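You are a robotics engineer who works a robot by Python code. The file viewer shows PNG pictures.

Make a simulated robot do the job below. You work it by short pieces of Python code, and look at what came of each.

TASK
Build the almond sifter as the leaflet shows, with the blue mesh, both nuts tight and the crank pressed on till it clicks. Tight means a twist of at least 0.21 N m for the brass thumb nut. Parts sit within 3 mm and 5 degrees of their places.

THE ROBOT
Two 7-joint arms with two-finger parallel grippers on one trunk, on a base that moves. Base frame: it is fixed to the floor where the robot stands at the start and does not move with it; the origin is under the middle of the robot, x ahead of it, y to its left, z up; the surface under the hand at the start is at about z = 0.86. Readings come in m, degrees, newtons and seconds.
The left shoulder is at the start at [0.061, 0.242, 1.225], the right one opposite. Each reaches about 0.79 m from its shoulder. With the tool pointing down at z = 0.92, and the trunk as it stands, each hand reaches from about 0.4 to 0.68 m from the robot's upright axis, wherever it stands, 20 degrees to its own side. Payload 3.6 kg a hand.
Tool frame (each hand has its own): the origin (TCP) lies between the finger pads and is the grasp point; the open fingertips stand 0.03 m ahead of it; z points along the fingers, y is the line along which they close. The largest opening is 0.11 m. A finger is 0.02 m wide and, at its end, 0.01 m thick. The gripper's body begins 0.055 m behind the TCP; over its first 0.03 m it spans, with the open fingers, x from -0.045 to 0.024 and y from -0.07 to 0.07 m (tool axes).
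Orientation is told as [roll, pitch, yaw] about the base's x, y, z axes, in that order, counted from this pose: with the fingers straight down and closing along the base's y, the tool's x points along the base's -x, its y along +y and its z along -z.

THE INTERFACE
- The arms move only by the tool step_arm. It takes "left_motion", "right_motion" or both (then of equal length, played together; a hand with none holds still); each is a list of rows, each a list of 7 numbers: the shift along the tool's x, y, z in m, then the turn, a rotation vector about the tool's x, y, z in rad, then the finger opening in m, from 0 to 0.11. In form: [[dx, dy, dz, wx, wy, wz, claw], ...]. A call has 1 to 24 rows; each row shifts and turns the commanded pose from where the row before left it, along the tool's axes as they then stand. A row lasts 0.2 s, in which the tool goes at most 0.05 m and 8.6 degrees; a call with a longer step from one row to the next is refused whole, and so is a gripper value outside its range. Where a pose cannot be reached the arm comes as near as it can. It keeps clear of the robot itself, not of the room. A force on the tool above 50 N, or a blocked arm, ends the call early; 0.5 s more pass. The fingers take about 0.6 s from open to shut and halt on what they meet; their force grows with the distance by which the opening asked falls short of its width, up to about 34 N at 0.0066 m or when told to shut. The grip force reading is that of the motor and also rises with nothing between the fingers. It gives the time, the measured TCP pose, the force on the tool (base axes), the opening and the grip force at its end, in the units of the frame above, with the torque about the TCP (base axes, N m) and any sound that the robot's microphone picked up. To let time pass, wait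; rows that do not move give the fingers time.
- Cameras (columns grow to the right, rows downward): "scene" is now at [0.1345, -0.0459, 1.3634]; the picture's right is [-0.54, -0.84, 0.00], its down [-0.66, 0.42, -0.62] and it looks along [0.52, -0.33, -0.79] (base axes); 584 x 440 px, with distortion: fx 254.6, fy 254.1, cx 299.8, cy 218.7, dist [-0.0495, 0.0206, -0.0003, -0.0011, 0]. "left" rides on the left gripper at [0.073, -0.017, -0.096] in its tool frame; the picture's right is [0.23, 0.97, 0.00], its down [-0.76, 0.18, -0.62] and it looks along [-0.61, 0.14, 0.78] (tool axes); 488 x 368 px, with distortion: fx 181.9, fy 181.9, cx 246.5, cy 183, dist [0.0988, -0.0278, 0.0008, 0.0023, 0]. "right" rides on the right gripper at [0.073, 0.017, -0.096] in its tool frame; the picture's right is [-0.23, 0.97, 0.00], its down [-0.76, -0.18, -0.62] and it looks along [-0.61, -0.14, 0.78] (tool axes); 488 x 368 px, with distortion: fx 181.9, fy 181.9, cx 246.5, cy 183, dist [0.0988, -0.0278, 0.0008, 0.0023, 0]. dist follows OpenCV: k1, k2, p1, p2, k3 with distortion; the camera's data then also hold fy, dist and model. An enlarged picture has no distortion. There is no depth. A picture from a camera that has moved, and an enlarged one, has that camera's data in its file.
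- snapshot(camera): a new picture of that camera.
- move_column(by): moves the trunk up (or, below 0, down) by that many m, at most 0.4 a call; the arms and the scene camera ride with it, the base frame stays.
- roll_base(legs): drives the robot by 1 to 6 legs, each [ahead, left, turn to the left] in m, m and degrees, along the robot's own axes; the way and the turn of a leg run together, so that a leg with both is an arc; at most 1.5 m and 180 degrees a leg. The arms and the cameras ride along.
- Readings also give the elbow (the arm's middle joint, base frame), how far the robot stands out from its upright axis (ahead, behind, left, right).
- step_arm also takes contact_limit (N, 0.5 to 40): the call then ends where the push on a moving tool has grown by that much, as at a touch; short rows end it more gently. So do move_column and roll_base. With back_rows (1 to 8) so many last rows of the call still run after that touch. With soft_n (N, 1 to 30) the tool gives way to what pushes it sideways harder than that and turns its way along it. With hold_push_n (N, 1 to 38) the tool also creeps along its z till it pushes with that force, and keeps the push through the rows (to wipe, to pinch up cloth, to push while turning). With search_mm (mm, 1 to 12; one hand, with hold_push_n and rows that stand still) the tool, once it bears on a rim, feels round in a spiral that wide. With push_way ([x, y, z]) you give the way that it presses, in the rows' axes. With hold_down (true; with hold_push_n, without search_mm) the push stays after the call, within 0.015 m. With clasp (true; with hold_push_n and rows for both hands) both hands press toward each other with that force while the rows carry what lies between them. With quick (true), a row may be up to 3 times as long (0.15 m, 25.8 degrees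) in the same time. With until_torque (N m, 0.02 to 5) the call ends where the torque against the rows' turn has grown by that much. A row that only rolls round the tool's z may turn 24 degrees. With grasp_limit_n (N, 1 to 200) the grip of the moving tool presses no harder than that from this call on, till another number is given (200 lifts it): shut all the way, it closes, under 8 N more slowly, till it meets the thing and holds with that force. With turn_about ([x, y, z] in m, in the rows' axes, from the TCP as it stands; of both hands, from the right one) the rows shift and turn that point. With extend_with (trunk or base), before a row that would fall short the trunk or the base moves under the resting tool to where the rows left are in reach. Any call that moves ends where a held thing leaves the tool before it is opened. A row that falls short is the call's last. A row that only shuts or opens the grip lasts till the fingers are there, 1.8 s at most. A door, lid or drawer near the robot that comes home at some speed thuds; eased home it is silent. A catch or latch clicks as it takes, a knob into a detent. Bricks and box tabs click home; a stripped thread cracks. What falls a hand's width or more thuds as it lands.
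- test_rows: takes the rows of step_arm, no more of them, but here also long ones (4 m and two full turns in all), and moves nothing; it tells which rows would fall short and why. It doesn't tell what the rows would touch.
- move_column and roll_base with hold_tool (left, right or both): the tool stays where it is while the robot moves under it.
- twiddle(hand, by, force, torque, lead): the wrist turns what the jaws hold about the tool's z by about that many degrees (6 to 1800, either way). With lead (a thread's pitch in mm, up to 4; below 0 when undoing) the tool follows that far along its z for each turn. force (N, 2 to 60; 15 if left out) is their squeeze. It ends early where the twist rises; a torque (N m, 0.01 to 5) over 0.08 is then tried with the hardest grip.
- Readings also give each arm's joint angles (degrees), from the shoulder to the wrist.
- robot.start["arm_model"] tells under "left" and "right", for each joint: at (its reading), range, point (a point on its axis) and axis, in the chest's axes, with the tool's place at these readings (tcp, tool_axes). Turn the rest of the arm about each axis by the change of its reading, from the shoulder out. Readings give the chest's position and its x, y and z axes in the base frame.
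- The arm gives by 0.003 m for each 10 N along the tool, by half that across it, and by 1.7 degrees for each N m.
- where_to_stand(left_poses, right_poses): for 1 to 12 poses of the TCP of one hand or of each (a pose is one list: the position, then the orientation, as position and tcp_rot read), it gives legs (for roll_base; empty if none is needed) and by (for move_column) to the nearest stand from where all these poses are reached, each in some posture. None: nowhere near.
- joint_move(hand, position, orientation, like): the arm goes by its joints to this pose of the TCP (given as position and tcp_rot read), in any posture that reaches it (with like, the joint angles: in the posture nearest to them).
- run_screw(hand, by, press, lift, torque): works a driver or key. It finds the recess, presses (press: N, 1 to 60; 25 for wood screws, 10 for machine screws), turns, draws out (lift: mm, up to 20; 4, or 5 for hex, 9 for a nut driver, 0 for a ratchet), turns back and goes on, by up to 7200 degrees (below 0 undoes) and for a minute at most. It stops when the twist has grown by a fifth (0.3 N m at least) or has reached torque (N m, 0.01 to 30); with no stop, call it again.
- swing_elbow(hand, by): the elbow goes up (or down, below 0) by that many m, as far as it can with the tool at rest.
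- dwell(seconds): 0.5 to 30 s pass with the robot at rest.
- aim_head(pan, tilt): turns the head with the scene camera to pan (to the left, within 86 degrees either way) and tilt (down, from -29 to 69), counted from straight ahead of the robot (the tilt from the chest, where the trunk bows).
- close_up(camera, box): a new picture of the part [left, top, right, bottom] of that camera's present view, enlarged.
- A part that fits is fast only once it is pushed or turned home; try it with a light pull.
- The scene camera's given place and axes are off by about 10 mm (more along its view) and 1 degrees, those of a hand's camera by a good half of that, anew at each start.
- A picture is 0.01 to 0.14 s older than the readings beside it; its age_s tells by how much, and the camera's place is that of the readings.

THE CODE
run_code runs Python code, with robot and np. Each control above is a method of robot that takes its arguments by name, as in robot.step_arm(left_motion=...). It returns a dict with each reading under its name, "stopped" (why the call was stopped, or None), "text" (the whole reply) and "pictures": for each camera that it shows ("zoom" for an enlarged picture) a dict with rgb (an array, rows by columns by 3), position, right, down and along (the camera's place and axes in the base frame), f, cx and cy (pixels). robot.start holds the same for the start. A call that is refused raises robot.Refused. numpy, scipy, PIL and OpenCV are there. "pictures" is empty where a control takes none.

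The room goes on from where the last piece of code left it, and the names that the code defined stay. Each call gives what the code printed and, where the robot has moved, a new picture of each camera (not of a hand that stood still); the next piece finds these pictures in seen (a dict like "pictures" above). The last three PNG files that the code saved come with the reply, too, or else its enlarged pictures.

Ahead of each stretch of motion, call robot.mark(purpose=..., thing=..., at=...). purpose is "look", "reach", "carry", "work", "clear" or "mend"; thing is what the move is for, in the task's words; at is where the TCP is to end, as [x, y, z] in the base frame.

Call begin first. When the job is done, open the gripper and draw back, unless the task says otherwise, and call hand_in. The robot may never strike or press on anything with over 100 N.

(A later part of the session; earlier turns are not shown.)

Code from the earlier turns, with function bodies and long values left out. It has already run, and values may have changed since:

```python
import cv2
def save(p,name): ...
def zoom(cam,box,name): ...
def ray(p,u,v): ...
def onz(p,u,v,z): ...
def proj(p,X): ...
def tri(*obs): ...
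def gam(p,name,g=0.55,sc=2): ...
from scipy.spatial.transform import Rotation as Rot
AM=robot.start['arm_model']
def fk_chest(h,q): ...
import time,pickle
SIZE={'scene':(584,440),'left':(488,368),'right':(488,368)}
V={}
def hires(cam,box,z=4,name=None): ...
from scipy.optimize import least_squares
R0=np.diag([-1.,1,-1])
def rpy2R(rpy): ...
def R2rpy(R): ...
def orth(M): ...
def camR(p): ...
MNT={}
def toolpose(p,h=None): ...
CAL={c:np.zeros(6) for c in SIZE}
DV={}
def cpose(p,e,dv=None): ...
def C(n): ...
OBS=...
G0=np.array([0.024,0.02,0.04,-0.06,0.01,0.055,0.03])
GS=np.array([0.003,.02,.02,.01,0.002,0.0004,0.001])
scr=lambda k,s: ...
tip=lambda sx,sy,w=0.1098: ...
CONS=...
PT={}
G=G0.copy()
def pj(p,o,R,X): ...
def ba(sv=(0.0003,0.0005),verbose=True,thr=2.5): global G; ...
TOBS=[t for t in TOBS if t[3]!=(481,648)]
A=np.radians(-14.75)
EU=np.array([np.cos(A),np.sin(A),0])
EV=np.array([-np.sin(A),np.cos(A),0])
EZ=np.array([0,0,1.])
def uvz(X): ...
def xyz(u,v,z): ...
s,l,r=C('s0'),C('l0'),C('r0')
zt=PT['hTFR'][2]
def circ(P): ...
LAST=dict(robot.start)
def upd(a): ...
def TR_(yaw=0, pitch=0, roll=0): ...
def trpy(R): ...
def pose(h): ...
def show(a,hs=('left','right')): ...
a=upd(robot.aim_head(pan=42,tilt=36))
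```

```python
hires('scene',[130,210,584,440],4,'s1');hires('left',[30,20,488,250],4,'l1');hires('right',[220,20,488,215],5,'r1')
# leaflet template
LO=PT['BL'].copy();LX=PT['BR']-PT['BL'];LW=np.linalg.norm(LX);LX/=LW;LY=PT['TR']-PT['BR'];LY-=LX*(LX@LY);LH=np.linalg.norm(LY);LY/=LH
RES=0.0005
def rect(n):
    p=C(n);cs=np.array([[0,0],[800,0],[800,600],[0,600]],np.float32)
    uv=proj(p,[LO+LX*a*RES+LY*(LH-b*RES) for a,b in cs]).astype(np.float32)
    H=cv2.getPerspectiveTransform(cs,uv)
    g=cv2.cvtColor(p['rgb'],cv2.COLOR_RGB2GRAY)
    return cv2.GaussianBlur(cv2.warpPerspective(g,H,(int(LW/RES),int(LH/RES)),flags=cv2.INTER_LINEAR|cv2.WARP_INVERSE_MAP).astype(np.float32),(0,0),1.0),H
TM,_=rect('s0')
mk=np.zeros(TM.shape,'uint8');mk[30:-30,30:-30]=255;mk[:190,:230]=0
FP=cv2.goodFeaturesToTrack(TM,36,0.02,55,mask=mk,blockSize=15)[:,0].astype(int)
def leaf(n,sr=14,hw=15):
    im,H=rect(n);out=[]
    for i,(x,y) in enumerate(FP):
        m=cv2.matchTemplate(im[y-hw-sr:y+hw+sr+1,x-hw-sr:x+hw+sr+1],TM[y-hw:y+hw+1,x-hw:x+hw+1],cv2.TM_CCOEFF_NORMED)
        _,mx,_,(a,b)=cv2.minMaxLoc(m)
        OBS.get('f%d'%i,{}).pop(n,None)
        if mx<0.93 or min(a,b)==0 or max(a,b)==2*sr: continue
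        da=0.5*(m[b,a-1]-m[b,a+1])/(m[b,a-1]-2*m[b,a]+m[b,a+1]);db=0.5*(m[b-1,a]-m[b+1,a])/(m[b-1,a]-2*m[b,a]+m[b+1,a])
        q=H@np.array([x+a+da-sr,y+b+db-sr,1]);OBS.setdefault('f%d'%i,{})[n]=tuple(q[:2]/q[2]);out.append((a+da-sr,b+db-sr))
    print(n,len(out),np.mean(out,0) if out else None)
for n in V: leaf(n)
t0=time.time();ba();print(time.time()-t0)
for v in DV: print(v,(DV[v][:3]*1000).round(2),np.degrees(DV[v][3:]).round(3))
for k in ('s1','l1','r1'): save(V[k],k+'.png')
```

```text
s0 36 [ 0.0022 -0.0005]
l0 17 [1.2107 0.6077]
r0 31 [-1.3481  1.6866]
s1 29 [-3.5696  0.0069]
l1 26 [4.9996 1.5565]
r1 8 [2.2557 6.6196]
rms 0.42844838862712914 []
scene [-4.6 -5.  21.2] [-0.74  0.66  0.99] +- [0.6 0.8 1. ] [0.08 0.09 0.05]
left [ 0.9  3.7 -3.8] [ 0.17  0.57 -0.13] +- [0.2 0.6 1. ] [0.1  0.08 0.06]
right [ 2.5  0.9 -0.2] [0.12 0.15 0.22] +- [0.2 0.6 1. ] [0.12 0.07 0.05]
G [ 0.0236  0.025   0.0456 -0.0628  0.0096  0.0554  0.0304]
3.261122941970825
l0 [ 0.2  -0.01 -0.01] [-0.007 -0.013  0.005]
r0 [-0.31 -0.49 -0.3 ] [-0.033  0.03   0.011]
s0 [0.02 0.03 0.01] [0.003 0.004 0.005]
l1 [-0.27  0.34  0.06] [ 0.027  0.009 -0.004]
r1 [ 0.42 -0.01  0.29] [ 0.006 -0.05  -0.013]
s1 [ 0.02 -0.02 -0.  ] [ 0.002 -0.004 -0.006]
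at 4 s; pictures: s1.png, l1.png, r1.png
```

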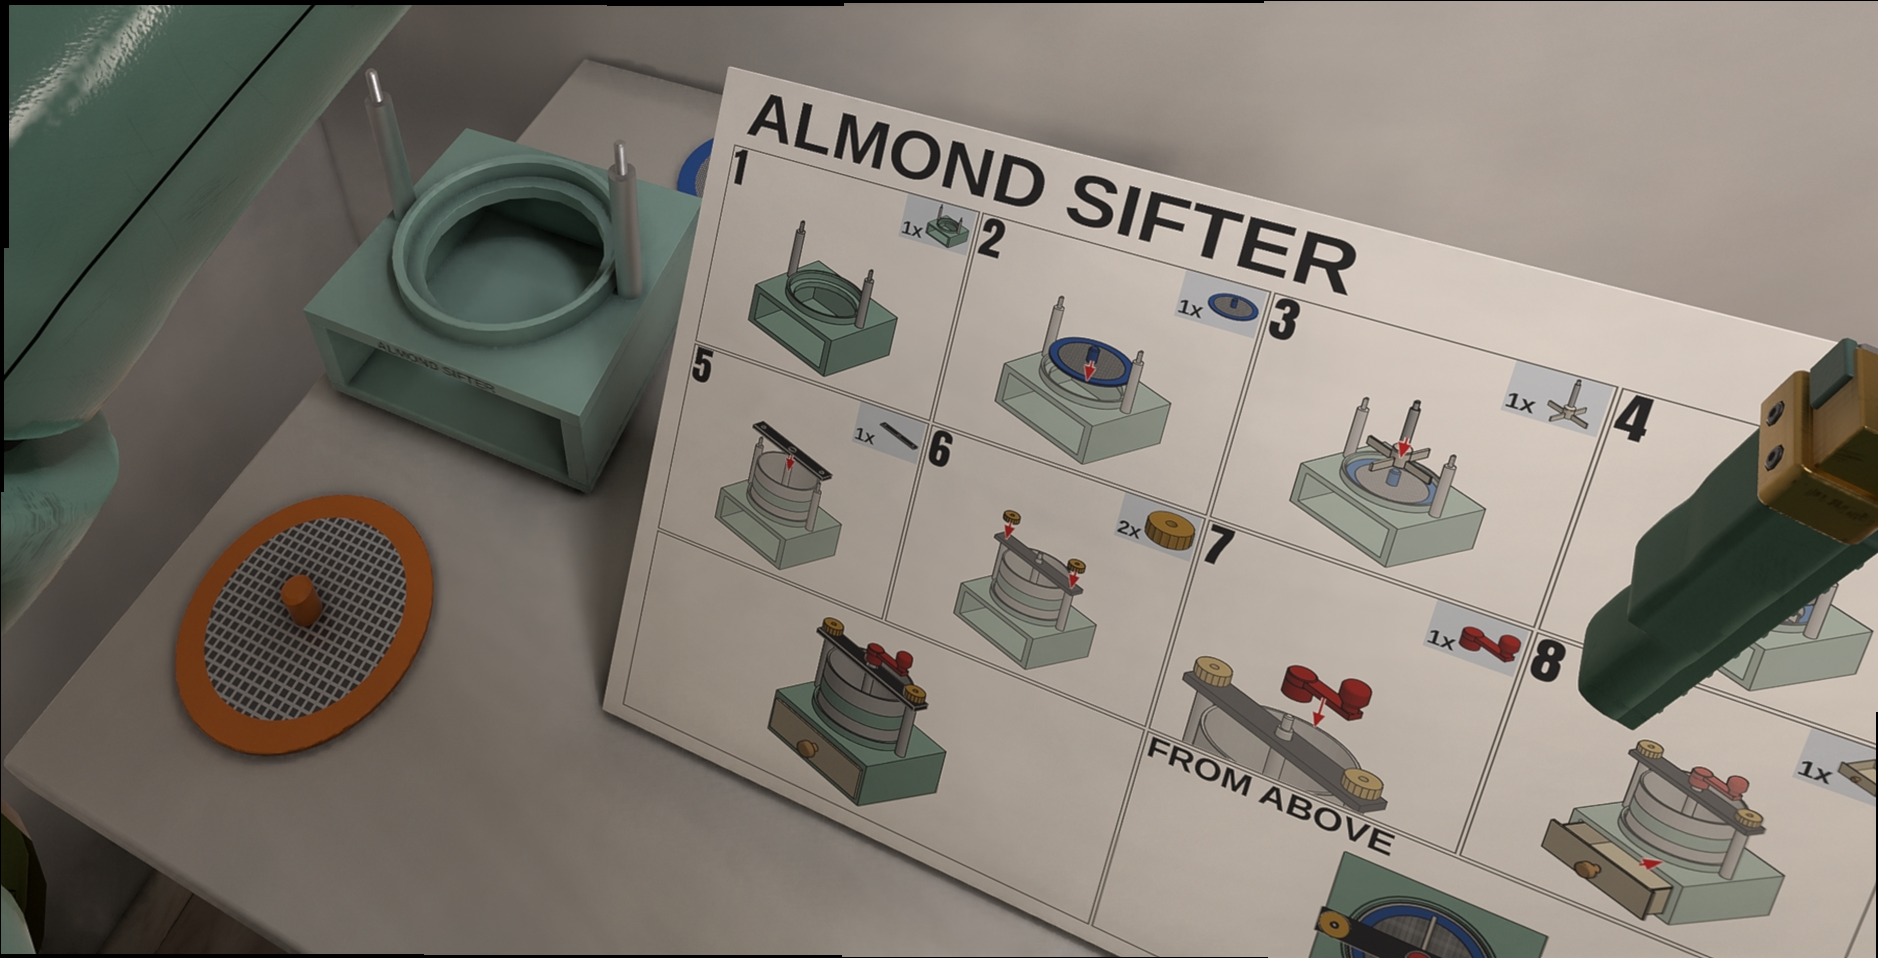

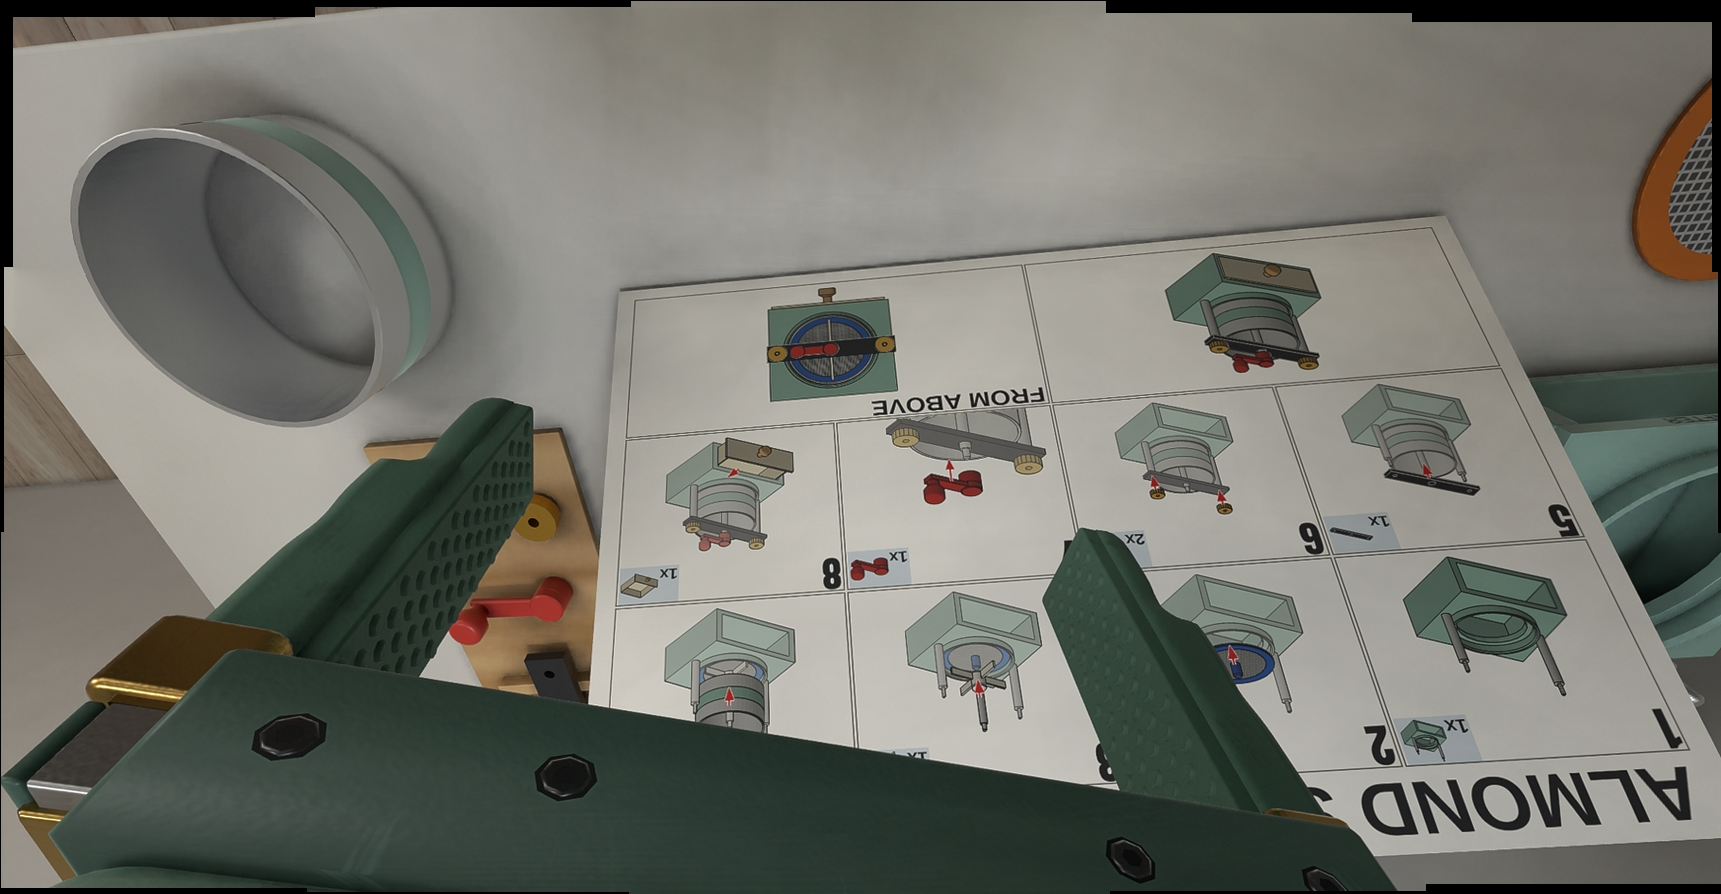

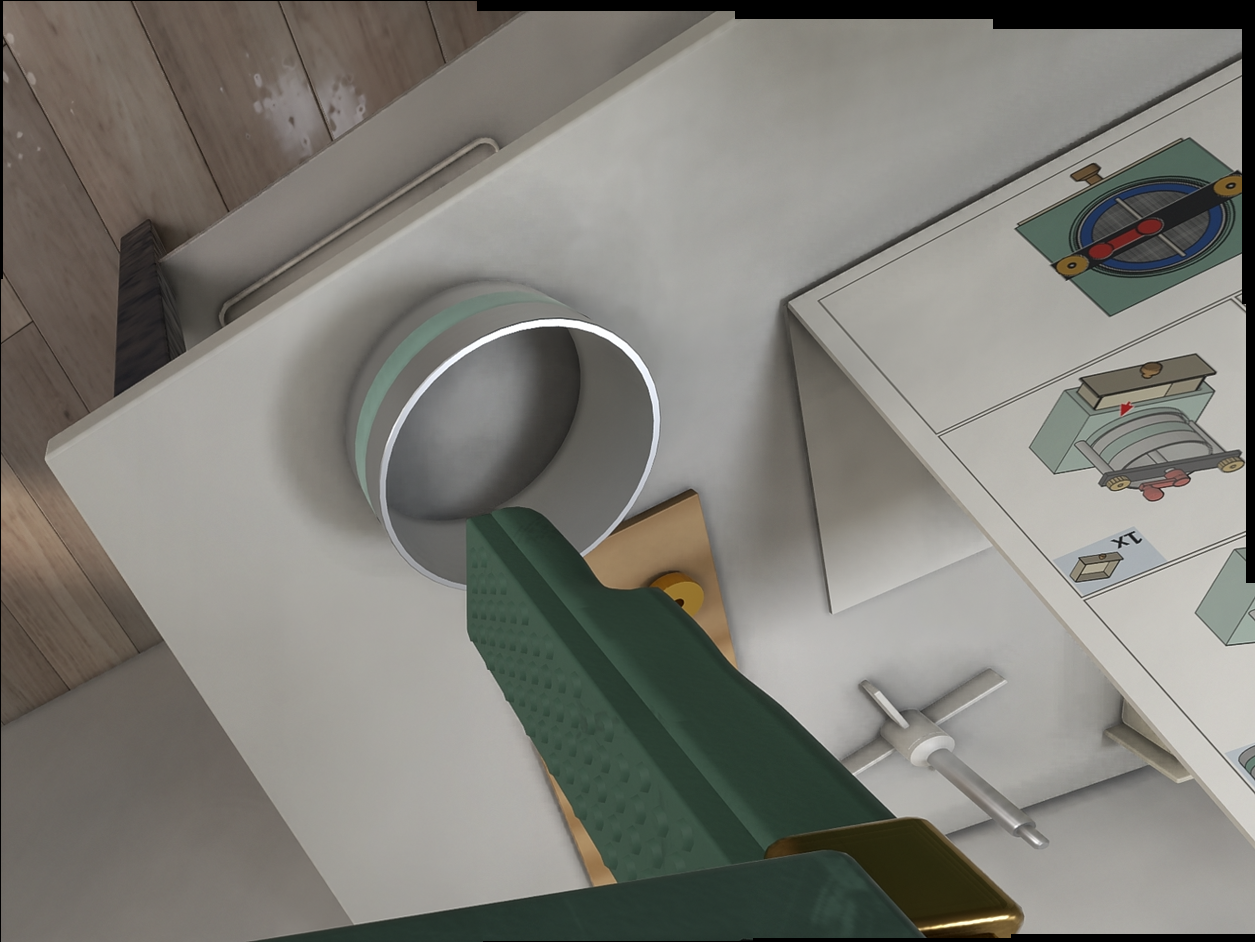

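```python
def add(view,**kw):
    for n,uv in kw.items(): OBS.setdefault(n,{})[view]=uv
add('s1',hTFR=(580,417),hTFL=(303,310),hTBL=(467,128),hoTR=(562,418),hBFR=(586,488),BL=(603,707),opeg=(297,586),studL=(372,73),studR=(619,145),postL=(379,101),postR=(622,171),hoTL=(326,326),hoBL=(345,386),hoBR=(569,477))
add('s0',hTFL=(192,844),hTBL=(246,556),studL=(64,540),studR=(477,446),postL=(102,568),postR=(497,475),hoTL=(233,846),hoBL=(313,883),hoBR=(633,792))
add('r1',BR=(788,302),rtop=(1042,843),nutL=(679,602),trayFL=(697,493));add('r0',rtop=(824,718),nutL=(648,380),trayFL=(693,281),bar0=(623,564),hub=(644,479),ck=(559,490))
add('l1',BR=(620,291),BL=(1445,216),trayFR=(364,447),trayFL=(559,432),nutL=(533,523),bar0=(549,674),hub=(546,606),ck=(465,628))
ba()
for n in PT:
    if n[0] not in 'fc' or n=='ck': print(n,uvz(PT[n]))
s=C('s1')
for z in (0.944,0.948,0.952):
    print(z,circ([uvz(onz(s,*uv,z)) for uv in [(393,262),(430,318),(490,331),(560,313),(530,156),(450,179),(590,173)]]),circ([uvz(onz(C('s0'),*uv,z)) for uv in [(247,670),(280,730),(345,750),(470,705),(551,600),(500,522)]]))
from scipy.spatial.transform import Slerp
def mkrows(p0,Ra,w0,wps,step=0.04,ang=7.5,blend=0.04,ease=True):
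    P=[np.array(p0)]+[np.array(w[0]) for w in wps];Rs=[Ra]+[w[1] for w in wps];W=[w0]+[w[2] for w in wps]
    L=[max(np.linalg.norm(P[i+1]-P[i])/step,np.degrees(Rot.from_matrix(Rs[i].T@Rs[i+1]).magnitude())/ang,1e-6) for i in range(len(wps))]
    S=np.r_[0,np.cumsum(L)];sl=Slerp(S,Rot.from_matrix(Rs));P=np.array(P)
    lin=lambda s_:np.array([np.interp(s_,S,P[:,k]) for k in range(3)])
    def pos(s_):
        for i in range(1,len(S)-1):
            b=min(blend/step,L[i-1]/2,L[i]/2)
            if b>1e-5 and abs(s_-S[i])<b:
                t=(s_-S[i]+b)/(2*b);return (1-t)**2*lin(S[i]-b)+2*t*(1-t)*P[i]+t*t*lin(S[i]+b)
        return lin(s_)
    if ease and S[-1]>1.5:
        n=int(np.ceil(S[-1]+1));d=np.ones(n);d[0]=d[-1]=0.5
    else: n=max(1,int(np.ceil(S[-1]-1e-6)));d=np.ones(n)
    ss=np.minimum(np.cumsum(d)/d.sum()*S[-1],S[-1]);rows=[];ps=[];p,R=P[0],Ra
    for s_ in ss:
        p1,R1=pos(s_),sl(s_).as_matrix();i=min(np.searchsorted(S,s_-1e-9),len(W)-1)
        rows.append([float(x) for x in (*(R.T@(p1-p)),*Rot.from_matrix(R.T@R1).as_rotvec(),W[i])]);p,R=p1,R1;ps.append((p,R))
    return rows,ps
CL={'left':0.11,'right':0.11}
def W_(u,v,z,yaw=0,w=None,pitch=0,roll=0): return (xyz(u,v,z),TR_(yaw,pitch,roll),w)
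def plan(h,wps,start=None,**kw):
    p0,Ra=start or pose(h);w=CL[h];ws=[]
    for p,R,c in wps:
        w=w if c is None else c;ws.append((p,R,w))
    return mkrows(p0,Ra,CL[h],ws,**kw)
rows,ps=plan('left',[W_(0.38,0.0,1.19,-30),W_(0.46,0.19,1.17,-45),W_(0.62,0.17,1.09,-60,0.05)])
print(len(rows));a=robot.test_rows(left_motion=rows);print(a)
```

```text
rms 0.5740766891577315 [(('hBFR', 's1'), array([1.2, 2.6])), (('opeg', 's1'), array([-0.2,  3.3]))]
scene [-4.3 -5.1 20.6] [-0.69  0.6   0.99] +- [0.5 0.8 1. ] [0.08 0.08 0.05]
left [ 1.   3.7 -4.2] [ 0.11  0.55 -0.13] +- [0.2 0.6 1. ] [0.1  0.07 0.05]
right [ 2.5  0.9 -0.5] [0.05 0.17 0.23] +- [0.2 0.6 1. ] [0.11 0.07 0.05]
G [ 0.0237  0.025   0.0456 -0.0631  0.0096  0.0554  0.0301]
BL [0.3385 0.0629 0.8624]
iBL [0.3416 0.0534 0.8702]
BR [ 0.3384 -0.3571  0.8623]
iBR [ 0.3418 -0.3485  0.8693]
TR [ 0.4883 -0.3574  1.123 ]
iTR [ 0.4721 -0.3484  1.0966]
hTFR [0.426  0.1154 0.9345]
hBFR [0.4255 0.1162 0.8668]
hTBR [0.5862 0.1158 0.9345]
hoTR [0.4257 0.1264 0.9265]
trayFR [ 0.4112 -0.5315  0.8627]
nutR [ 0.4503 -0.5022  0.8801]
opeg [0.3227 0.2184 0.8783]
hTFL [0.4216 0.2782 0.9439]
hTBL [0.5893 0.2867 0.9316]
studL [0.514  0.2808 1.0357]
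studR [0.5056 0.1258 1.0431]
postL [0.5098 0.2769 1.0206]
postR [0.509  0.1271 1.022 ]
hoTL [0.4362 0.2847 0.9103]
hoBL [0.4145 0.2576 0.897 ]
hoBR [0.4246 0.1258 0.875 ]
rtop [ 0.6413 -0.328   0.9734]
nutL [ 0.4602 -0.4387  0.8815]
trayFL [ 0.4112 -0.4119  0.864 ]
bar0 [ 0.5809 -0.4667  0.8845]
hub [ 0.5164 -0.4453  0.8922]
ck [ 0.5192 -0.4953  0.9062]
0.944 (array([0.5082, 0.2026]), np.float64(0.06541106692031355), np.float64(0.0008867252490607538)) (array([0.5096, 0.2018]), np.float64(0.06587785256709516), np.float64(0.0009128644933842095))
0.948 (array([0.5052, 0.2003]), np.float64(0.06481240876559914), np.float64(0.000878609721729714)) (array([0.5061, 0.1997]), np.float64(0.06522896879093934), np.float64(0.0009038729592569996))
0.952 (array([0.5022, 0.1979]), np.float64(0.06421375061088032), np.float64(0.0008704941943987157)) (array([0.5027, 0.1976]), np.float64(0.06458008501478489), np.float64(0.0008948814251297909))
18
{'stopped': None, 'text': 'every row is in reach', 'every row is in reach': '', 'pictures': {}}
at 4 s; pictures: scene
```

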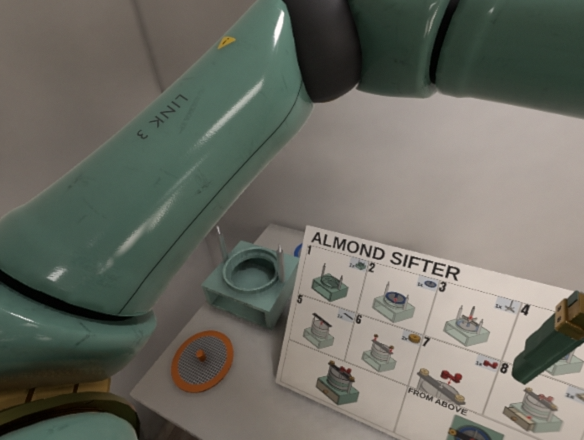

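```python
def chest(a=None):
    a=a or LAST;return np.array(a['chest position']),orth(np.array(a['chest axes']).T)
def fk(h,q,ch=None):
    c,Rc=ch or chest();t,R,P=fk_chest(h,q);return c+Rc@t,Rc@R,c+P@Rc.T
def ik(h,q,p,R,ch=None,wq=0.002):
    rg=np.array(AM[h]['range']);q=np.clip(np.array(q,float),rg[:,0]+1.01,rg[:,1]-1.01);q0=q.copy()
    def f(x):
        t,Rr,_=fk(h,x,ch);return np.r_[(t-p)*100,Rot.from_matrix(Rr@R.T).as_rotvec()*20,(x-q0)*wq]
    so=least_squares(f,q,bounds=(rg[:,0]+1,rg[:,1]-1),max_nfev=30);return so.x,np.linalg.norm(so.fun[:6])
def dleaf(X):
    X=uvz(X);d=np.array([0.15,0.261]);L=np.linalg.norm(d);d=d/L
    q=X[...,[0,2]]-[0.3385,0.862];t=np.clip(q@d,0,L);e=np.linalg.norm(q-t[...,None]*d,axis=-1)
    dv=np.maximum(0,np.maximum(X[...,1]-0.063,-0.357-X[...,1]));return np.hypot(e,dv)
def handpts(h,w=0.11):
    sg=1 if h=='right' else -1
    pts=[(x,y,z) for x in (-0.045,-0.01,0.026) for y in np.linspace(-0.07,0.07,8) for z in (-0.055,-0.08,-0.11)]
    pts+=[(0.076+a_,sg*0.018+b_,-0.105+c_) for a_ in (-0.022,0.022) for b_ in (-0.02,0.02) for c_ in (-0.022,0.022)]
    pts+=[(x,y*(w/2+0.012),z) for x in (-0.01,0.01) for y in (-1,1) for z in (0.03,0,-0.03)]
    return np.array(pts)
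def clear(h,q,ch=None,w=0.11):
    t,R,P=fk(h,q,ch);seg=lambda a_,b_:a_+np.linspace(0,1,15)[:,None]*(b_-a_)
    H=t+handpts(h,w)@R.T
    return dict(up=dleaf(seg(P[1],P[3])).min()-0.055,fore=dleaf(seg(P[3],P[5])).min()-0.048,wr=dleaf(seg(P[5],t-0.11*R[:,2])).min()-0.05,hand=dleaf(H).min(),wall=min(0.775-uvz(H)[:,0].max(),0.775-uvz(P[5])[0]-0.05))
def sim(h,ps,q=None,ch=None,every=2,w=0.11):
    q=LAST[h+'_joint angles'] if q is None else q
    for i,(p,R) in enumerate(ps):
        q,e=ik(h,q,p,R,ch)
        if i%every==0 or i==len(ps)-1: print(i,uvz(p).round(3),round(e,2),q.round(0),'elb',uvz(fk(h,q,ch)[2][3]).round(2),{k:round(float(v),3) for k,v in clear(h,q,ch,w).items()})
    return q
rows,ps=plan('left',[W_(0.37,0.02,1.18,-22),W_(0.46,0.20,1.16,-25),W_(0.665,0.16,1.09,-55),W_(0.679,0.109,0.96,-60),W_(0.679,0.109,0.897,-60)])
sim('left',ps);print(robot.test_rows(left_motion=rows)['text'],len(rows))
```

```text
0 [ 0.326 -0.234  1.173] 0.0 [ 127.    6.  -94.  102.  150. -101.  124.] elb [0.41 0.04 1.38] {'up': 0.207, 'fore': 0.222, 'wr': 0.178, 'hand': 0.124, 'wall': 0.384}
2 [ 0.339 -0.157  1.175] 0.0 [ 128.   21.  -94.  116.  151. -102.  123.] elb [0.42 0.12 1.38] {'up': 0.208, 'fore': 0.219, 'wr': 0.17, 'hand': 0.113, 'wall': 0.37}
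4 [ 0.353 -0.079  1.177] 0.0 [ 129.   36.  -94.  127.  153. -105.  120.] elb [0.42 0.2  1.37] {'up': 0.224, 'fore': 0.217, 'wr': 0.163, 'hand': 0.101, 'wall': 0.355}
6 [ 0.367 -0.002  1.179] 0.0 [ 131.   52.  -95.  134.  158. -112.  114.] elb [0.39 0.29 1.34] {'up': 0.251, 'fore': 0.218, 'wr': 0.156, 'hand': 0.089, 'wall': 0.341}
8 [0.395 0.07  1.174] 0.0 [ 132.   68.  -97.  134.  160. -123.  106.] elb [0.35 0.35 1.31] {'up': 0.273, 'fore': 0.21, 'wr': 0.137, 'hand': 0.089, 'wall': 0.311}
10 [0.43  0.14  1.167] 0.0 [ 131.   80.  -99.  129.  161. -134.   96.] elb [0.31 0.39 1.27] {'up': 0.285, 'fore': 0.205, 'wr': 0.132, 'hand': 0.074, 'wall': 0.275}
12 [0.473 0.192 1.155] 0.0 [ 128.   85.  -99.  120.  156. -138.   81.] elb [0.29 0.4  1.25] {'up': 0.288, 'fore': 0.21, 'wr': 0.143, 'hand': 0.073, 'wall': 0.231}
14 [0.544 0.184 1.131] 0.0 [ 118.   76.  -98.  105.  144. -127.   56.] elb [0.33 0.37 1.26] {'up': 0.275, 'fore': 0.191, 'wr': 0.128, 'hand': 0.066, 'wall': 0.153}
16 [0.617 0.169 1.107] 0.0 [ 109.   65.  -95.   87.  136. -120.   33.] elb [0.38 0.33 1.26] {'up': 0.244, 'fore': 0.183, 'wr': 0.141, 'hand': 0.1, 'wall': 0.076}
18 [0.667 0.15  1.065] 0.0 [ 101.   56.  -92.   72.  129. -113.   16.] elb [0.41 0.29 1.24] {'up': 0.204, 'fore': 0.157, 'wr': 0.155, 'hand': 0.126, 'wall': 0.025}
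20 [0.675 0.122 0.993] 0.0 [  92.   51.  -91.   69.  121. -102.    9.] elb [0.43 0.27 1.21] {'up': 0.173, 'fore': 0.113, 'wr': 0.146, 'hand': 0.124, 'wall': 0.016}
22 [0.679 0.109 0.917] 0.0 [ 84.  46. -91.  62. 114. -92.   2.] elb [0.43 0.24 1.17] {'up': 0.142, 'fore': 0.085, 'wr': 0.147, 'hand': 0.153, 'wall': 0.013}
23 [0.679 0.109 0.897] 0.0 [ 82.  45. -91.  60. 113. -89.   0.] elb [0.43 0.24 1.16] {'up': 0.135, 'fore': 0.082, 'wr': 0.149, 'hand': 0.163, 'wall': 0.013}
every row is in reach 24
at 4 s; pictures: scene
```

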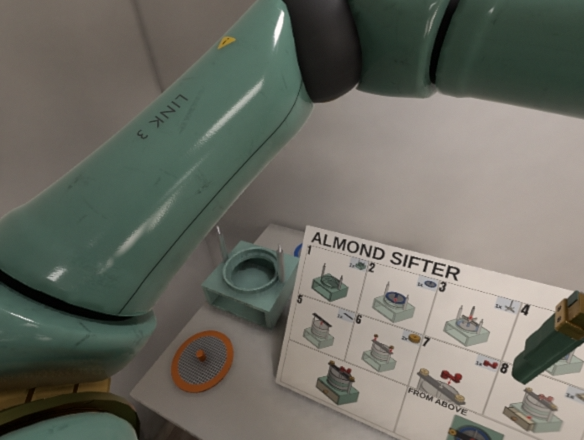

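```python
def go(h,wps,start=None,opts={},quiet=False,**kw):
    rows,ps=plan(h,wps,start,**kw)
    for i in range(0,len(rows),24):
        a=upd(robot.step_arm(**{h+'_motion':rows[i:i+24]},**opts));CL[h]=rows[min(i+23,len(rows)-1)][6]
        if a['stopped']: break
    if not quiet: show(a,(h,))
    return a
def mark(p,t,u,v,z): robot.mark(purpose=p,thing=t,at=[float(x) for x in xyz(u,v,z)])
mark('reach','blue mesh',0.679,0.109,0.897)
a=go('left',[W_(0.38,0.03,1.18,-18,0.04),W_(0.47,0.185,1.15,-15)])
hires('left',[110,0,400,220],5,'l2');save(V['l2'],'a.png')
```

```text
t 7.1 stopped None ["left joints allow a turn about the tool's z of: [270.0, -80.0]"]
left read [0.4682 0.1871 1.1508] [  0.   -0.3 -15.1] | cam [0.468  0.1849 1.1505] [ -0.05  -0.11 -15.07] F [ 0.7  0.1 -1.3] T [ 0.01 -0.02  0.  ] w 0.04 0.1 elbow [0.294 0.4   1.25 ] q [130.3, 84.7, -102.2, 121.4, 154.6, -135.3, 92.3]
at 7 s; pictures: scene, left, a.png
```

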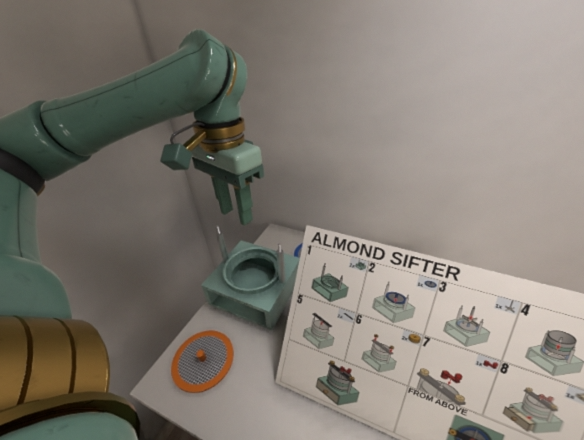

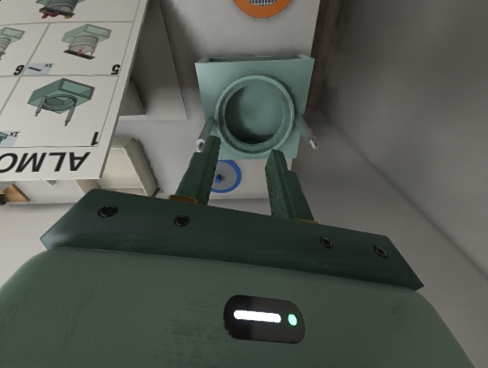

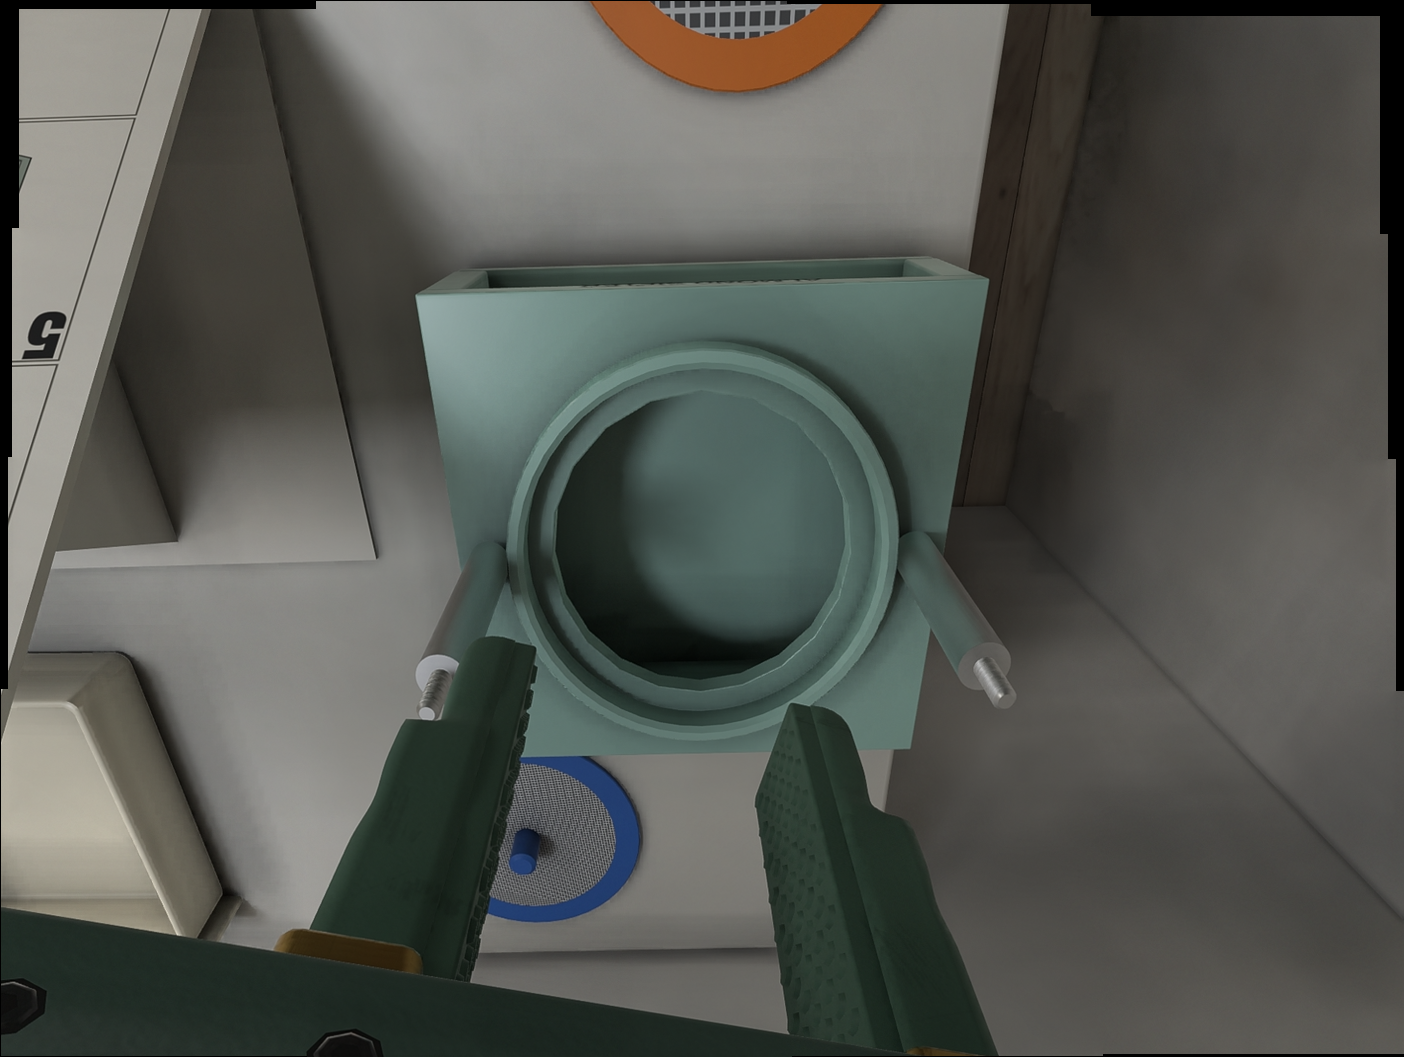

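```python
add('l2',hTFR=(416,296),hTFL=(989,279),hTBL=(910,748),studL=(1003,698),studR=(427,713),postL=(984,666),postR=(439,676),bpeg=(523,863),c0r1=(135,116),c0r2=(58,363))
add('r0',bpeg=(1370,693))
hires('left',[0,0,240,215],4,'l2b');leaf('l2b')
hires('scene',[150,110,290,230],6,'s2');save(V['s2'],'b.png');save(V['l2b'],'a.png')
# tie the wide mosaic to the same view
def merge(src,dst):
    a_,b_=V[src],V[dst]
    for n in OBS:
        if src in OBS[n]:
            u,v=OBS[n].pop(src);OBS[n][dst]=((u-a_['cx'])/a_['f']*b_['f']+b_['cx'],(v-a_['cy'])/a_['f']*b_['f']+b_['cy'])
merge('l2b','l2')
TOBS+=[('l2','l2',tip(1,1,0.04),(791,704),4),('l2','l2',tip(-1,1,0.04),(755,801),4),('l2','l2',tip(1,-1,0.04),(535,646),4)]
ba();DV['l2b']=DV['l2']
for n in ['hTFR','hTFL','hTBL','hTBR','studL','studR','postL','postR','bpeg','opeg','BL','rtop']: print(n,uvz(PT[n]))
l=C('l2')
for z in (0.944,0.947,0.95):
    print(z,circ([uvz(onz(l,*uv,z)) for uv in [(507,553),(898,545),(703,349),(700,741),(565,410),(843,408),(570,690)]]),circ([uvz(onz(C('s1'),*uv,z)) for uv in [(393,262),(430,318),(490,331),(560,313),(530,156),(450,179),(590,173)]]))
print('blue',circ([uvz(onz(l,*uv,0.863)) for uv in [(640,838),(535,922),(592,757),(611,897),(625,790)]]))
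print('floor',uvz(onz(l,1005,506,0)),uvz(onz(l,1105,20,0)),'foot',uvz(onz(l,376,558,0.863)))
```

```text
l2b 7 [4.2311 9.1378]
rms 0.628172895586112 [(('hBFR', 's1'), array([1.3, 2.7])), (('opeg', 's1'), array([-0.4,  3.2]))]
scene [-4.6 -5.3 20.8] [-0.74  0.64  0.96] +- [0.5 0.7 0.9] [0.07 0.06 0.05]
left [ 0.9  3.8 -4.3] [ 0.12  0.58 -0.19] +- [0.2 0.6 0.9] [0.08 0.06 0.05]
right [ 2.4  1.  -0.6] [0.06 0.2  0.2 ] +- [0.2 0.6 0.9] [0.1  0.05 0.05]
G [ 0.0238  0.025   0.0456 -0.0633  0.0097  0.0555  0.0301]
hTFR [0.4263 0.1154 0.9339]
hTFL [0.4265 0.2843 0.9351]
hTBL [0.5859 0.2842 0.9344]
hTBR [0.5863 0.1159 0.9339]
studL [0.5059 0.2733 1.0431]
studR [0.5059 0.1256 1.0431]
postL [0.5067 0.274  1.0233]
postR [0.5048 0.1253 1.0256]
bpeg [0.6785 0.1105 0.8852]
opeg [0.322  0.2175 0.8796]
BL [0.338  0.0628 0.863 ]
rtop [ 0.641  -0.3276  0.9738]
0.944 (array([0.5078, 0.1998]), np.float64(0.06644657441547826), np.float64(0.00034352583431872724)) (array([0.5077, 0.2024]), np.float64(0.06530475286343353), np.float64(0.0008970051868355834))
0.947 (array([0.5067, 0.1997]), np.float64(0.06580012363880322), np.float64(0.0003401837125561502)) (array([0.5055, 0.2006]), np.float64(0.06485648327987782), np.float64(0.0008908478992888006))
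0.95 (array([0.5056, 0.1996]), np.float64(0.065153672862127), np.float64(0.0003368415907935661)) (array([0.5033, 0.1989]), np.float64(0.06440821369632069), np.float64(0.0008846906117420197))
blue (array([0.6772, 0.1087]), np.float64(0.061437730772348875), np.float64(0.00015589477097379133))
floor [0.78   0.6387 0.    ] [0.3051 0.6405 0.    ] foot [0.5285 0.0631 0.863 ]
at 7 s; pictures: b.png, a.png
```

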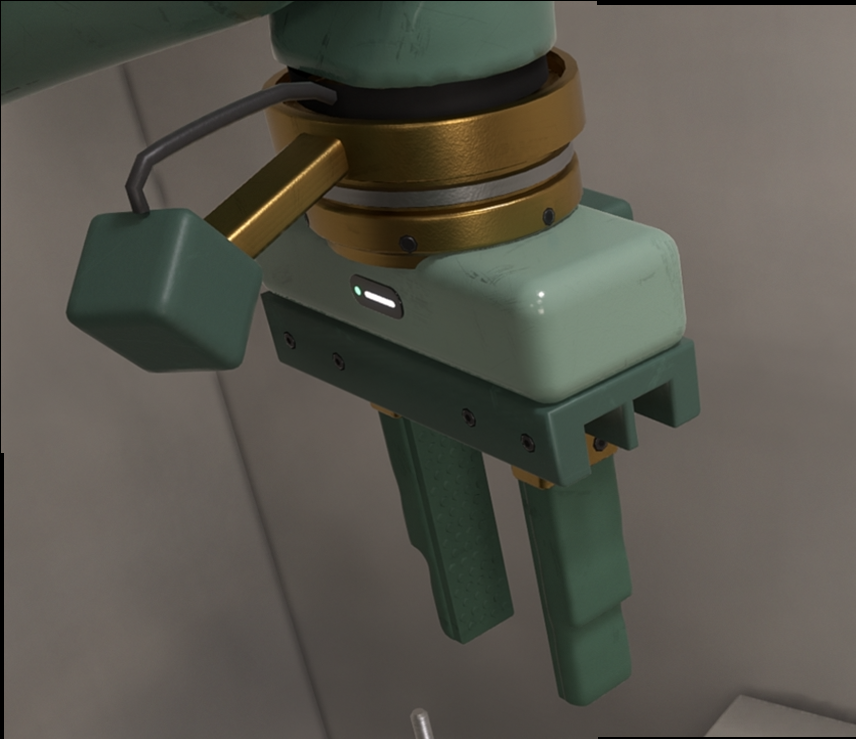

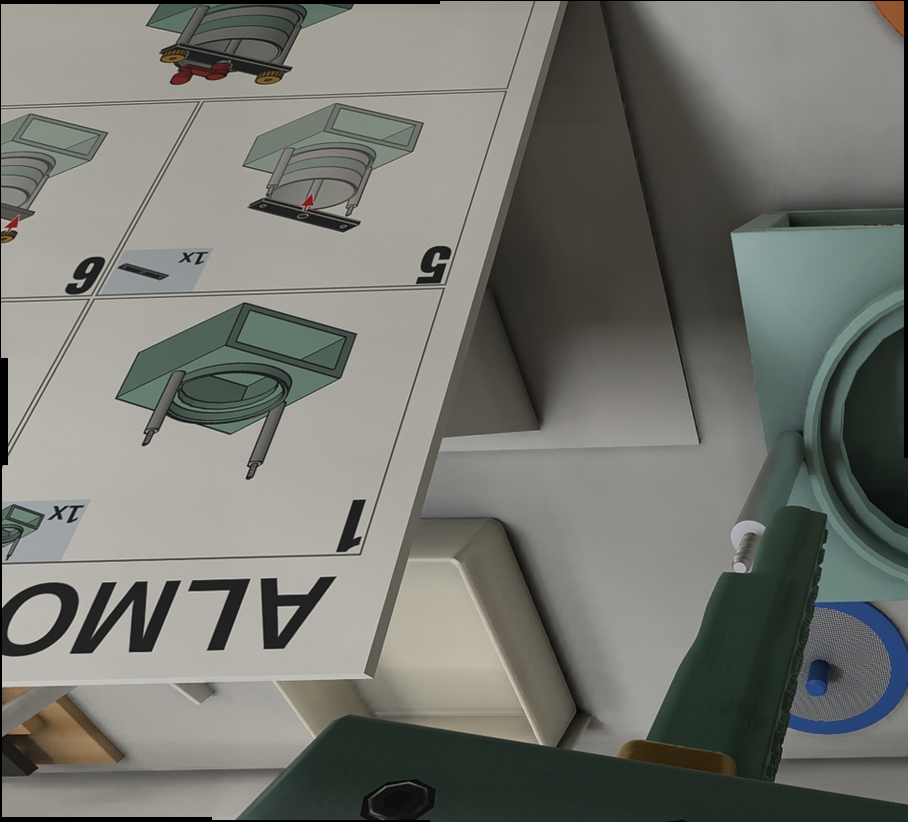

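```python
wp=[W_(0.655,0.14,1.09,-8),W_(0.678,0.110,1.0,-5),W_(0.678,0.110,0.94,-5)]
rows,ps=plan('left',wp);sim('left',ps,w=0.04)
a=go('left',wp)
hires('left',[150,40,340,215],5,'l3');save(V['l3'],'a.png')
hires('left',[0,0,240,215],4,'l3b');save(V['l3b'],'b.png')
```

```text
0 [0.487 0.18  1.145] 0.0 [ 128.   82. -102.  118.  151. -131.   89.] elb [0.31 0.39 1.26] {'up': 0.286, 'fore': 0.194, 'wr': 0.126, 'hand': 0.084, 'wall': 0.228}
2 [0.561 0.163 1.121] 0.0 [ 119.   72. -102.  102.  140. -121.   79.] elb [0.35 0.36 1.27] {'up': 0.267, 'fore': 0.176, 'wr': 0.113, 'hand': 0.072, 'wall': 0.156}
4 [0.633 0.145 1.095] 0.0 [ 111.   60. -101.   83.  135. -114.   70.] elb [0.4  0.31 1.27] {'up': 0.23, 'fore': 0.169, 'wr': 0.135, 'hand': 0.091, 'wall': 0.087}
6 [0.669 0.122 1.037] 0.0 [ 103.   52. -100.   72.  128. -104.   64.] elb [0.42 0.27 1.24] {'up': 0.191, 'fore': 0.134, 'wr': 0.141, 'hand': 0.085, 'wall': 0.054}
8 [0.678 0.11  0.96 ] 0.0 [  94.   48. -100.   66.  121.  -93.   59.] elb [0.43 0.25 1.21] {'up': 0.159, 'fore': 0.099, 'wr': 0.145, 'hand': 0.097, 'wall': 0.046}
9 [0.678 0.11  0.94 ] 0.0 [  91.   47. -100.   65.  120.  -91.   57.] elb [0.43 0.25 1.2 ] {'up': 0.153, 'fore': 0.093, 'wr': 0.145, 'hand': 0.106, 'wall': 0.046}
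t 9.5 stopped None ["left joints allow a turn about the tool's z of: [230.0, -120.0]"]
left read [0.6797 0.1107 0.9405] [-0.1 -0.2 -5.2] | cam [0.6778 0.1102 0.94  ] [-0.04 -0.19 -5.15] F [ 0.3 -0.4  0.1] T [-0.03  0.01  0.02] w 0.04 0.1 elbow [0.433 0.252 1.197] q [91.1, 47.5, -99.7, 65.0, 119.3, -90.6, 57.5]
at 9 s; pictures: scene, left, a.png, b.png
```

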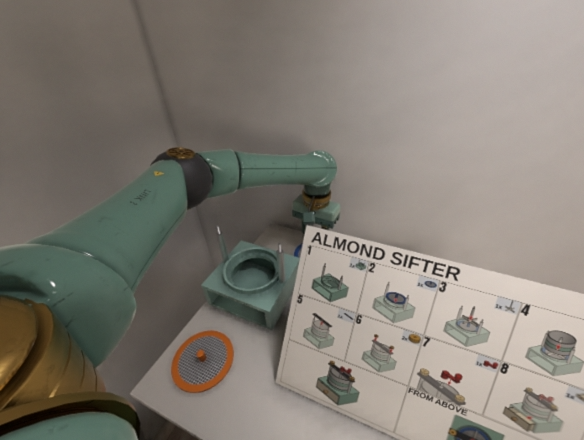

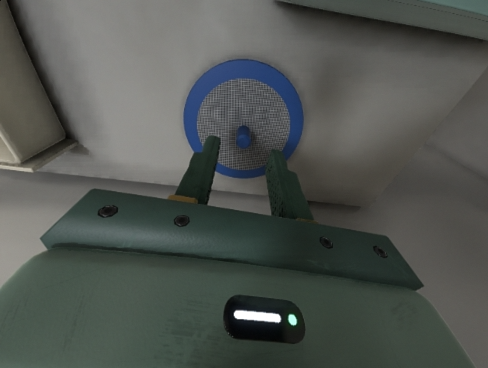

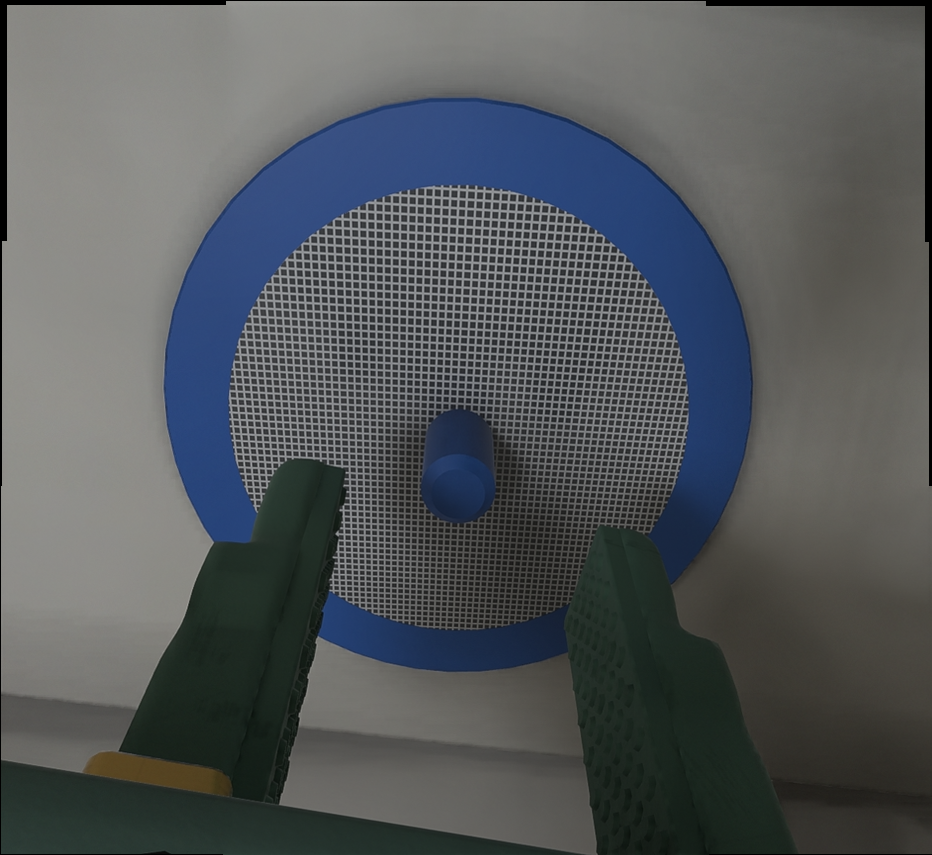

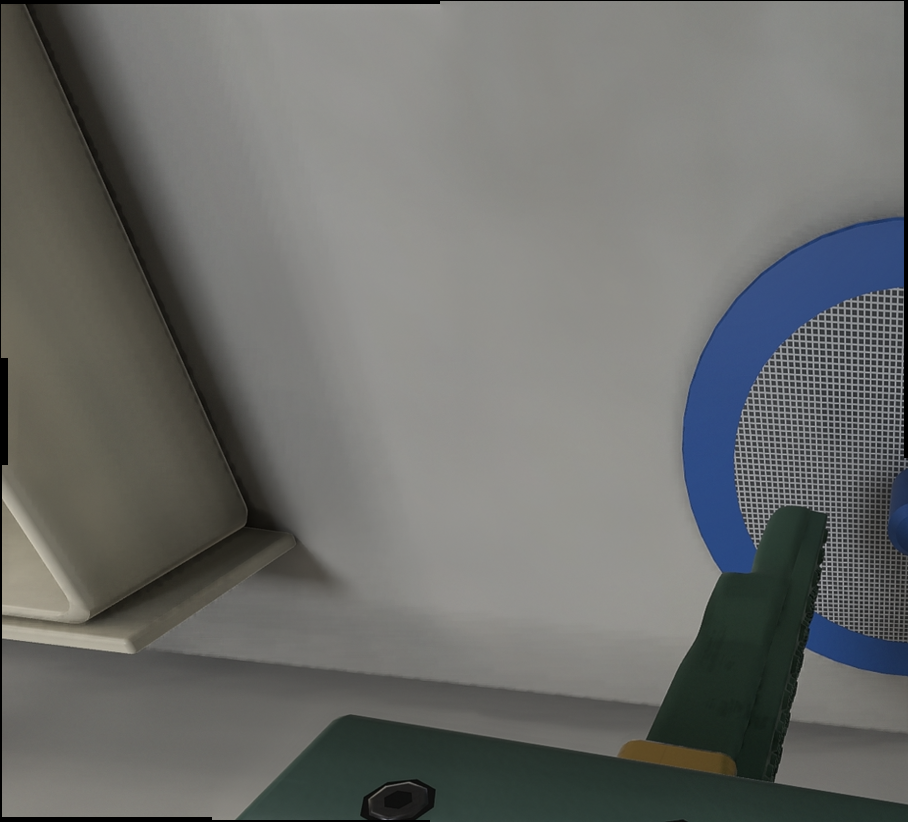

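```python
from scipy.ndimage import map_coordinates,gaussian_filter1d
def edgepts(n,c,rad,angs,sr=5,minc=4):
    p=C(n);out=[];im=p['rgb'].astype(np.float32)
    for a_ in np.radians(angs):
        d=np.cos(a_)*EU+np.sin(a_)*EV;tg=np.cross(EZ,d)
        q,q2=proj(p,[c+rad*d,c+rad*d+1e-4*tg]);t=(q2-q)/np.linalg.norm(q2-q);nn=np.array([t[1],-t[0]])
        if not(10<q[0]<im.shape[1]-10 and 15<q[1]<im.shape[0]-10): continue
        ss=np.arange(-sr-2,sr+2.01,0.25);pts=q+ss[:,None,None]*nn+np.arange(-1,2)[None,:,None]*t
        pr=np.stack([map_coordinates(im[...,k],[pts[...,1],pts[...,0]],order=1).mean(1) for k in range(3)],1)
        g=np.linalg.norm(gaussian_filter1d(pr,3,axis=0,order=1),axis=1)*4;g[:8]=0;g[-8:]=0;i=g.argmax()
        if g[i]>minc: out.append(q+ss[i]*nn)
    return out
def fitcirc(obs,c0,r0,fz=None,fr=None):
    rs=[(ray(C(n),*uv)) for n in obs for uv in obs[n]];O=np.array([r_[0] for r_ in rs]);D=np.array([r_[1] for r_ in rs])
    def f(x):
        z=x[2] if fz is None else fz;rr=x[3] if fr is None else fr
        P=O+D*((z-O[:,2])/D[:,2])[:,None];return np.r_[(np.linalg.norm(P[:,:2]-x[:2],axis=1)-rr)*1000,(x[2]-z)*1000,(x[3]-rr)*1000]
    so=least_squares(f,np.r_[c0,r0],loss='cauchy',f_scale=0.25,x_scale=0.001);return so.x[:3],so.x[3],np.median(np.abs(so.fun)),len(rs)
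def autocirc(views,c,rad,fz=None,fr=None,srs=(9,4,2.5)):
    for sr in srs:
        obs={n:edgepts(n,c,rad,an,sr) for n,an in views.items()};c,rad,e,k=fitcirc(obs,c,rad,fz,fr)
    print('circle',uvz(c),round(rad,5),round(e,2),k);return c,rad
ALL=np.arange(0,360,5)
add('l3',bpeg=(458,493));ba();print(uvz(PT['bpeg']),uvz(PT['studL']),uvz(PT['studR']));DV['l3b']=DV['l3']
c,rad=autocirc({'l3':ALL,'l2':ALL},xyz(0.678,0.110,0.866),0.060)
c,rad=autocirc({'l3':ALL},c,rad,fz=c[2])
c,rad=autocirc({'l0':ALL,'s0':ALL,'s1':ALL,'l2':ALL,'l1':ALL},xyz(0.322,0.215,0.865),0.060)
print('drawer plate top',tri((C('l3b'),131,650),(C('l3b'),131,650.1),(C('l2b'),590,717))[1], uvz(onz(C('l3b'),294,538,0.862)),uvz(onz(C('l2b'),590,717,0.862)))
```

```text
rms 0.6287718318418732 [(('hBFR', 's1'), array([1.3, 2.6])), (('opeg', 's1'), array([-0.3,  3.2]))]
scene [-4.5 -5.3 20.7] [-0.7   0.64  0.97] +- [0.5 0.7 0.9] [0.07 0.06 0.05]
left [ 1.   3.7 -4.5] [ 0.06  0.55 -0.19] +- [0.2 0.6 0.9] [0.07 0.06 0.05]
right [ 2.4  0.9 -0.8] [0.02 0.18 0.21] +- [0.2 0.6 0.9] [0.09 0.05 0.05]
G [ 0.024   0.025   0.0455 -0.0635  0.0097  0.0555  0.03  ]
[0.6793 0.1101 0.8855] [0.5062 0.2734 1.0432] [0.5061 0.1255 1.0432]
circle [0.6805 0.1101 0.8593] 0.06061 0.1 100
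circle [0.6805 0.1101 0.8593] 0.06059 0.05 61
circle [0.3215 0.2152 0.8614] 0.05986 0.23 259
drawer plate top [10.0, 10.0, 20.0] [ 0.7166 -0.0541  0.862 ] [ 0.7191 -0.0571  0.862 ]
at 9 s; pictures: none, as the robot has not moved
```

```python
def grip(h,w,n=1,**o):
    a=upd(robot.step_arm(**{h+'_motion':[[0,0,0,0,0,0,w]]*n},**o));CL[h]=w;return a
a=go('left',[W_(0.6793,0.1101,0.8965,-5)],step=0.02)
if not a['stopped'] and abs(a['left_ft_force'][2])<4:
    a=grip('left',0.0,grasp_limit_n=25);show(a,('left',))
hires('left',[130,50,360,215],4,'l4');save(V['l4'],'a.png')
```

```text
t 10.8 stopped None ["left joints allow a turn about the tool's z of: [230.0, -120.0]"]
left read [0.6802 0.1106 0.8981] [ 0.3  0.2 -5.1] | cam [0.68   0.1102 0.8967] [ 0.27  0.24 -4.98] F [0.3 0.2 0.9] T [ 0.   -0.05  0.01] w 0.04 0.0 elbow [0.435 0.236 1.177] q [85.9, 44.7, -99.1, 59.9, 116.4, -85.8, 53.8]
t 12.3 stopped None ["left joints allow a turn about the tool's z of: [230.0, -120.0]"]
left read [0.6805 0.111  0.8981] [ 0.4  0.3 -5.1] | cam [0.6802 0.1107 0.8967] [ 0.27  0.28 -4.97] F [-0.1 -0.   1.5] T [-0.01 -0.02 -0.02] w 0.0129 20.1 elbow [0.435 0.236 1.177] q [85.8, 44.7, -99.0, 59.7, 116.5, -85.9, 53.7]
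at 12 s; pictures: scene, left, a.png
```

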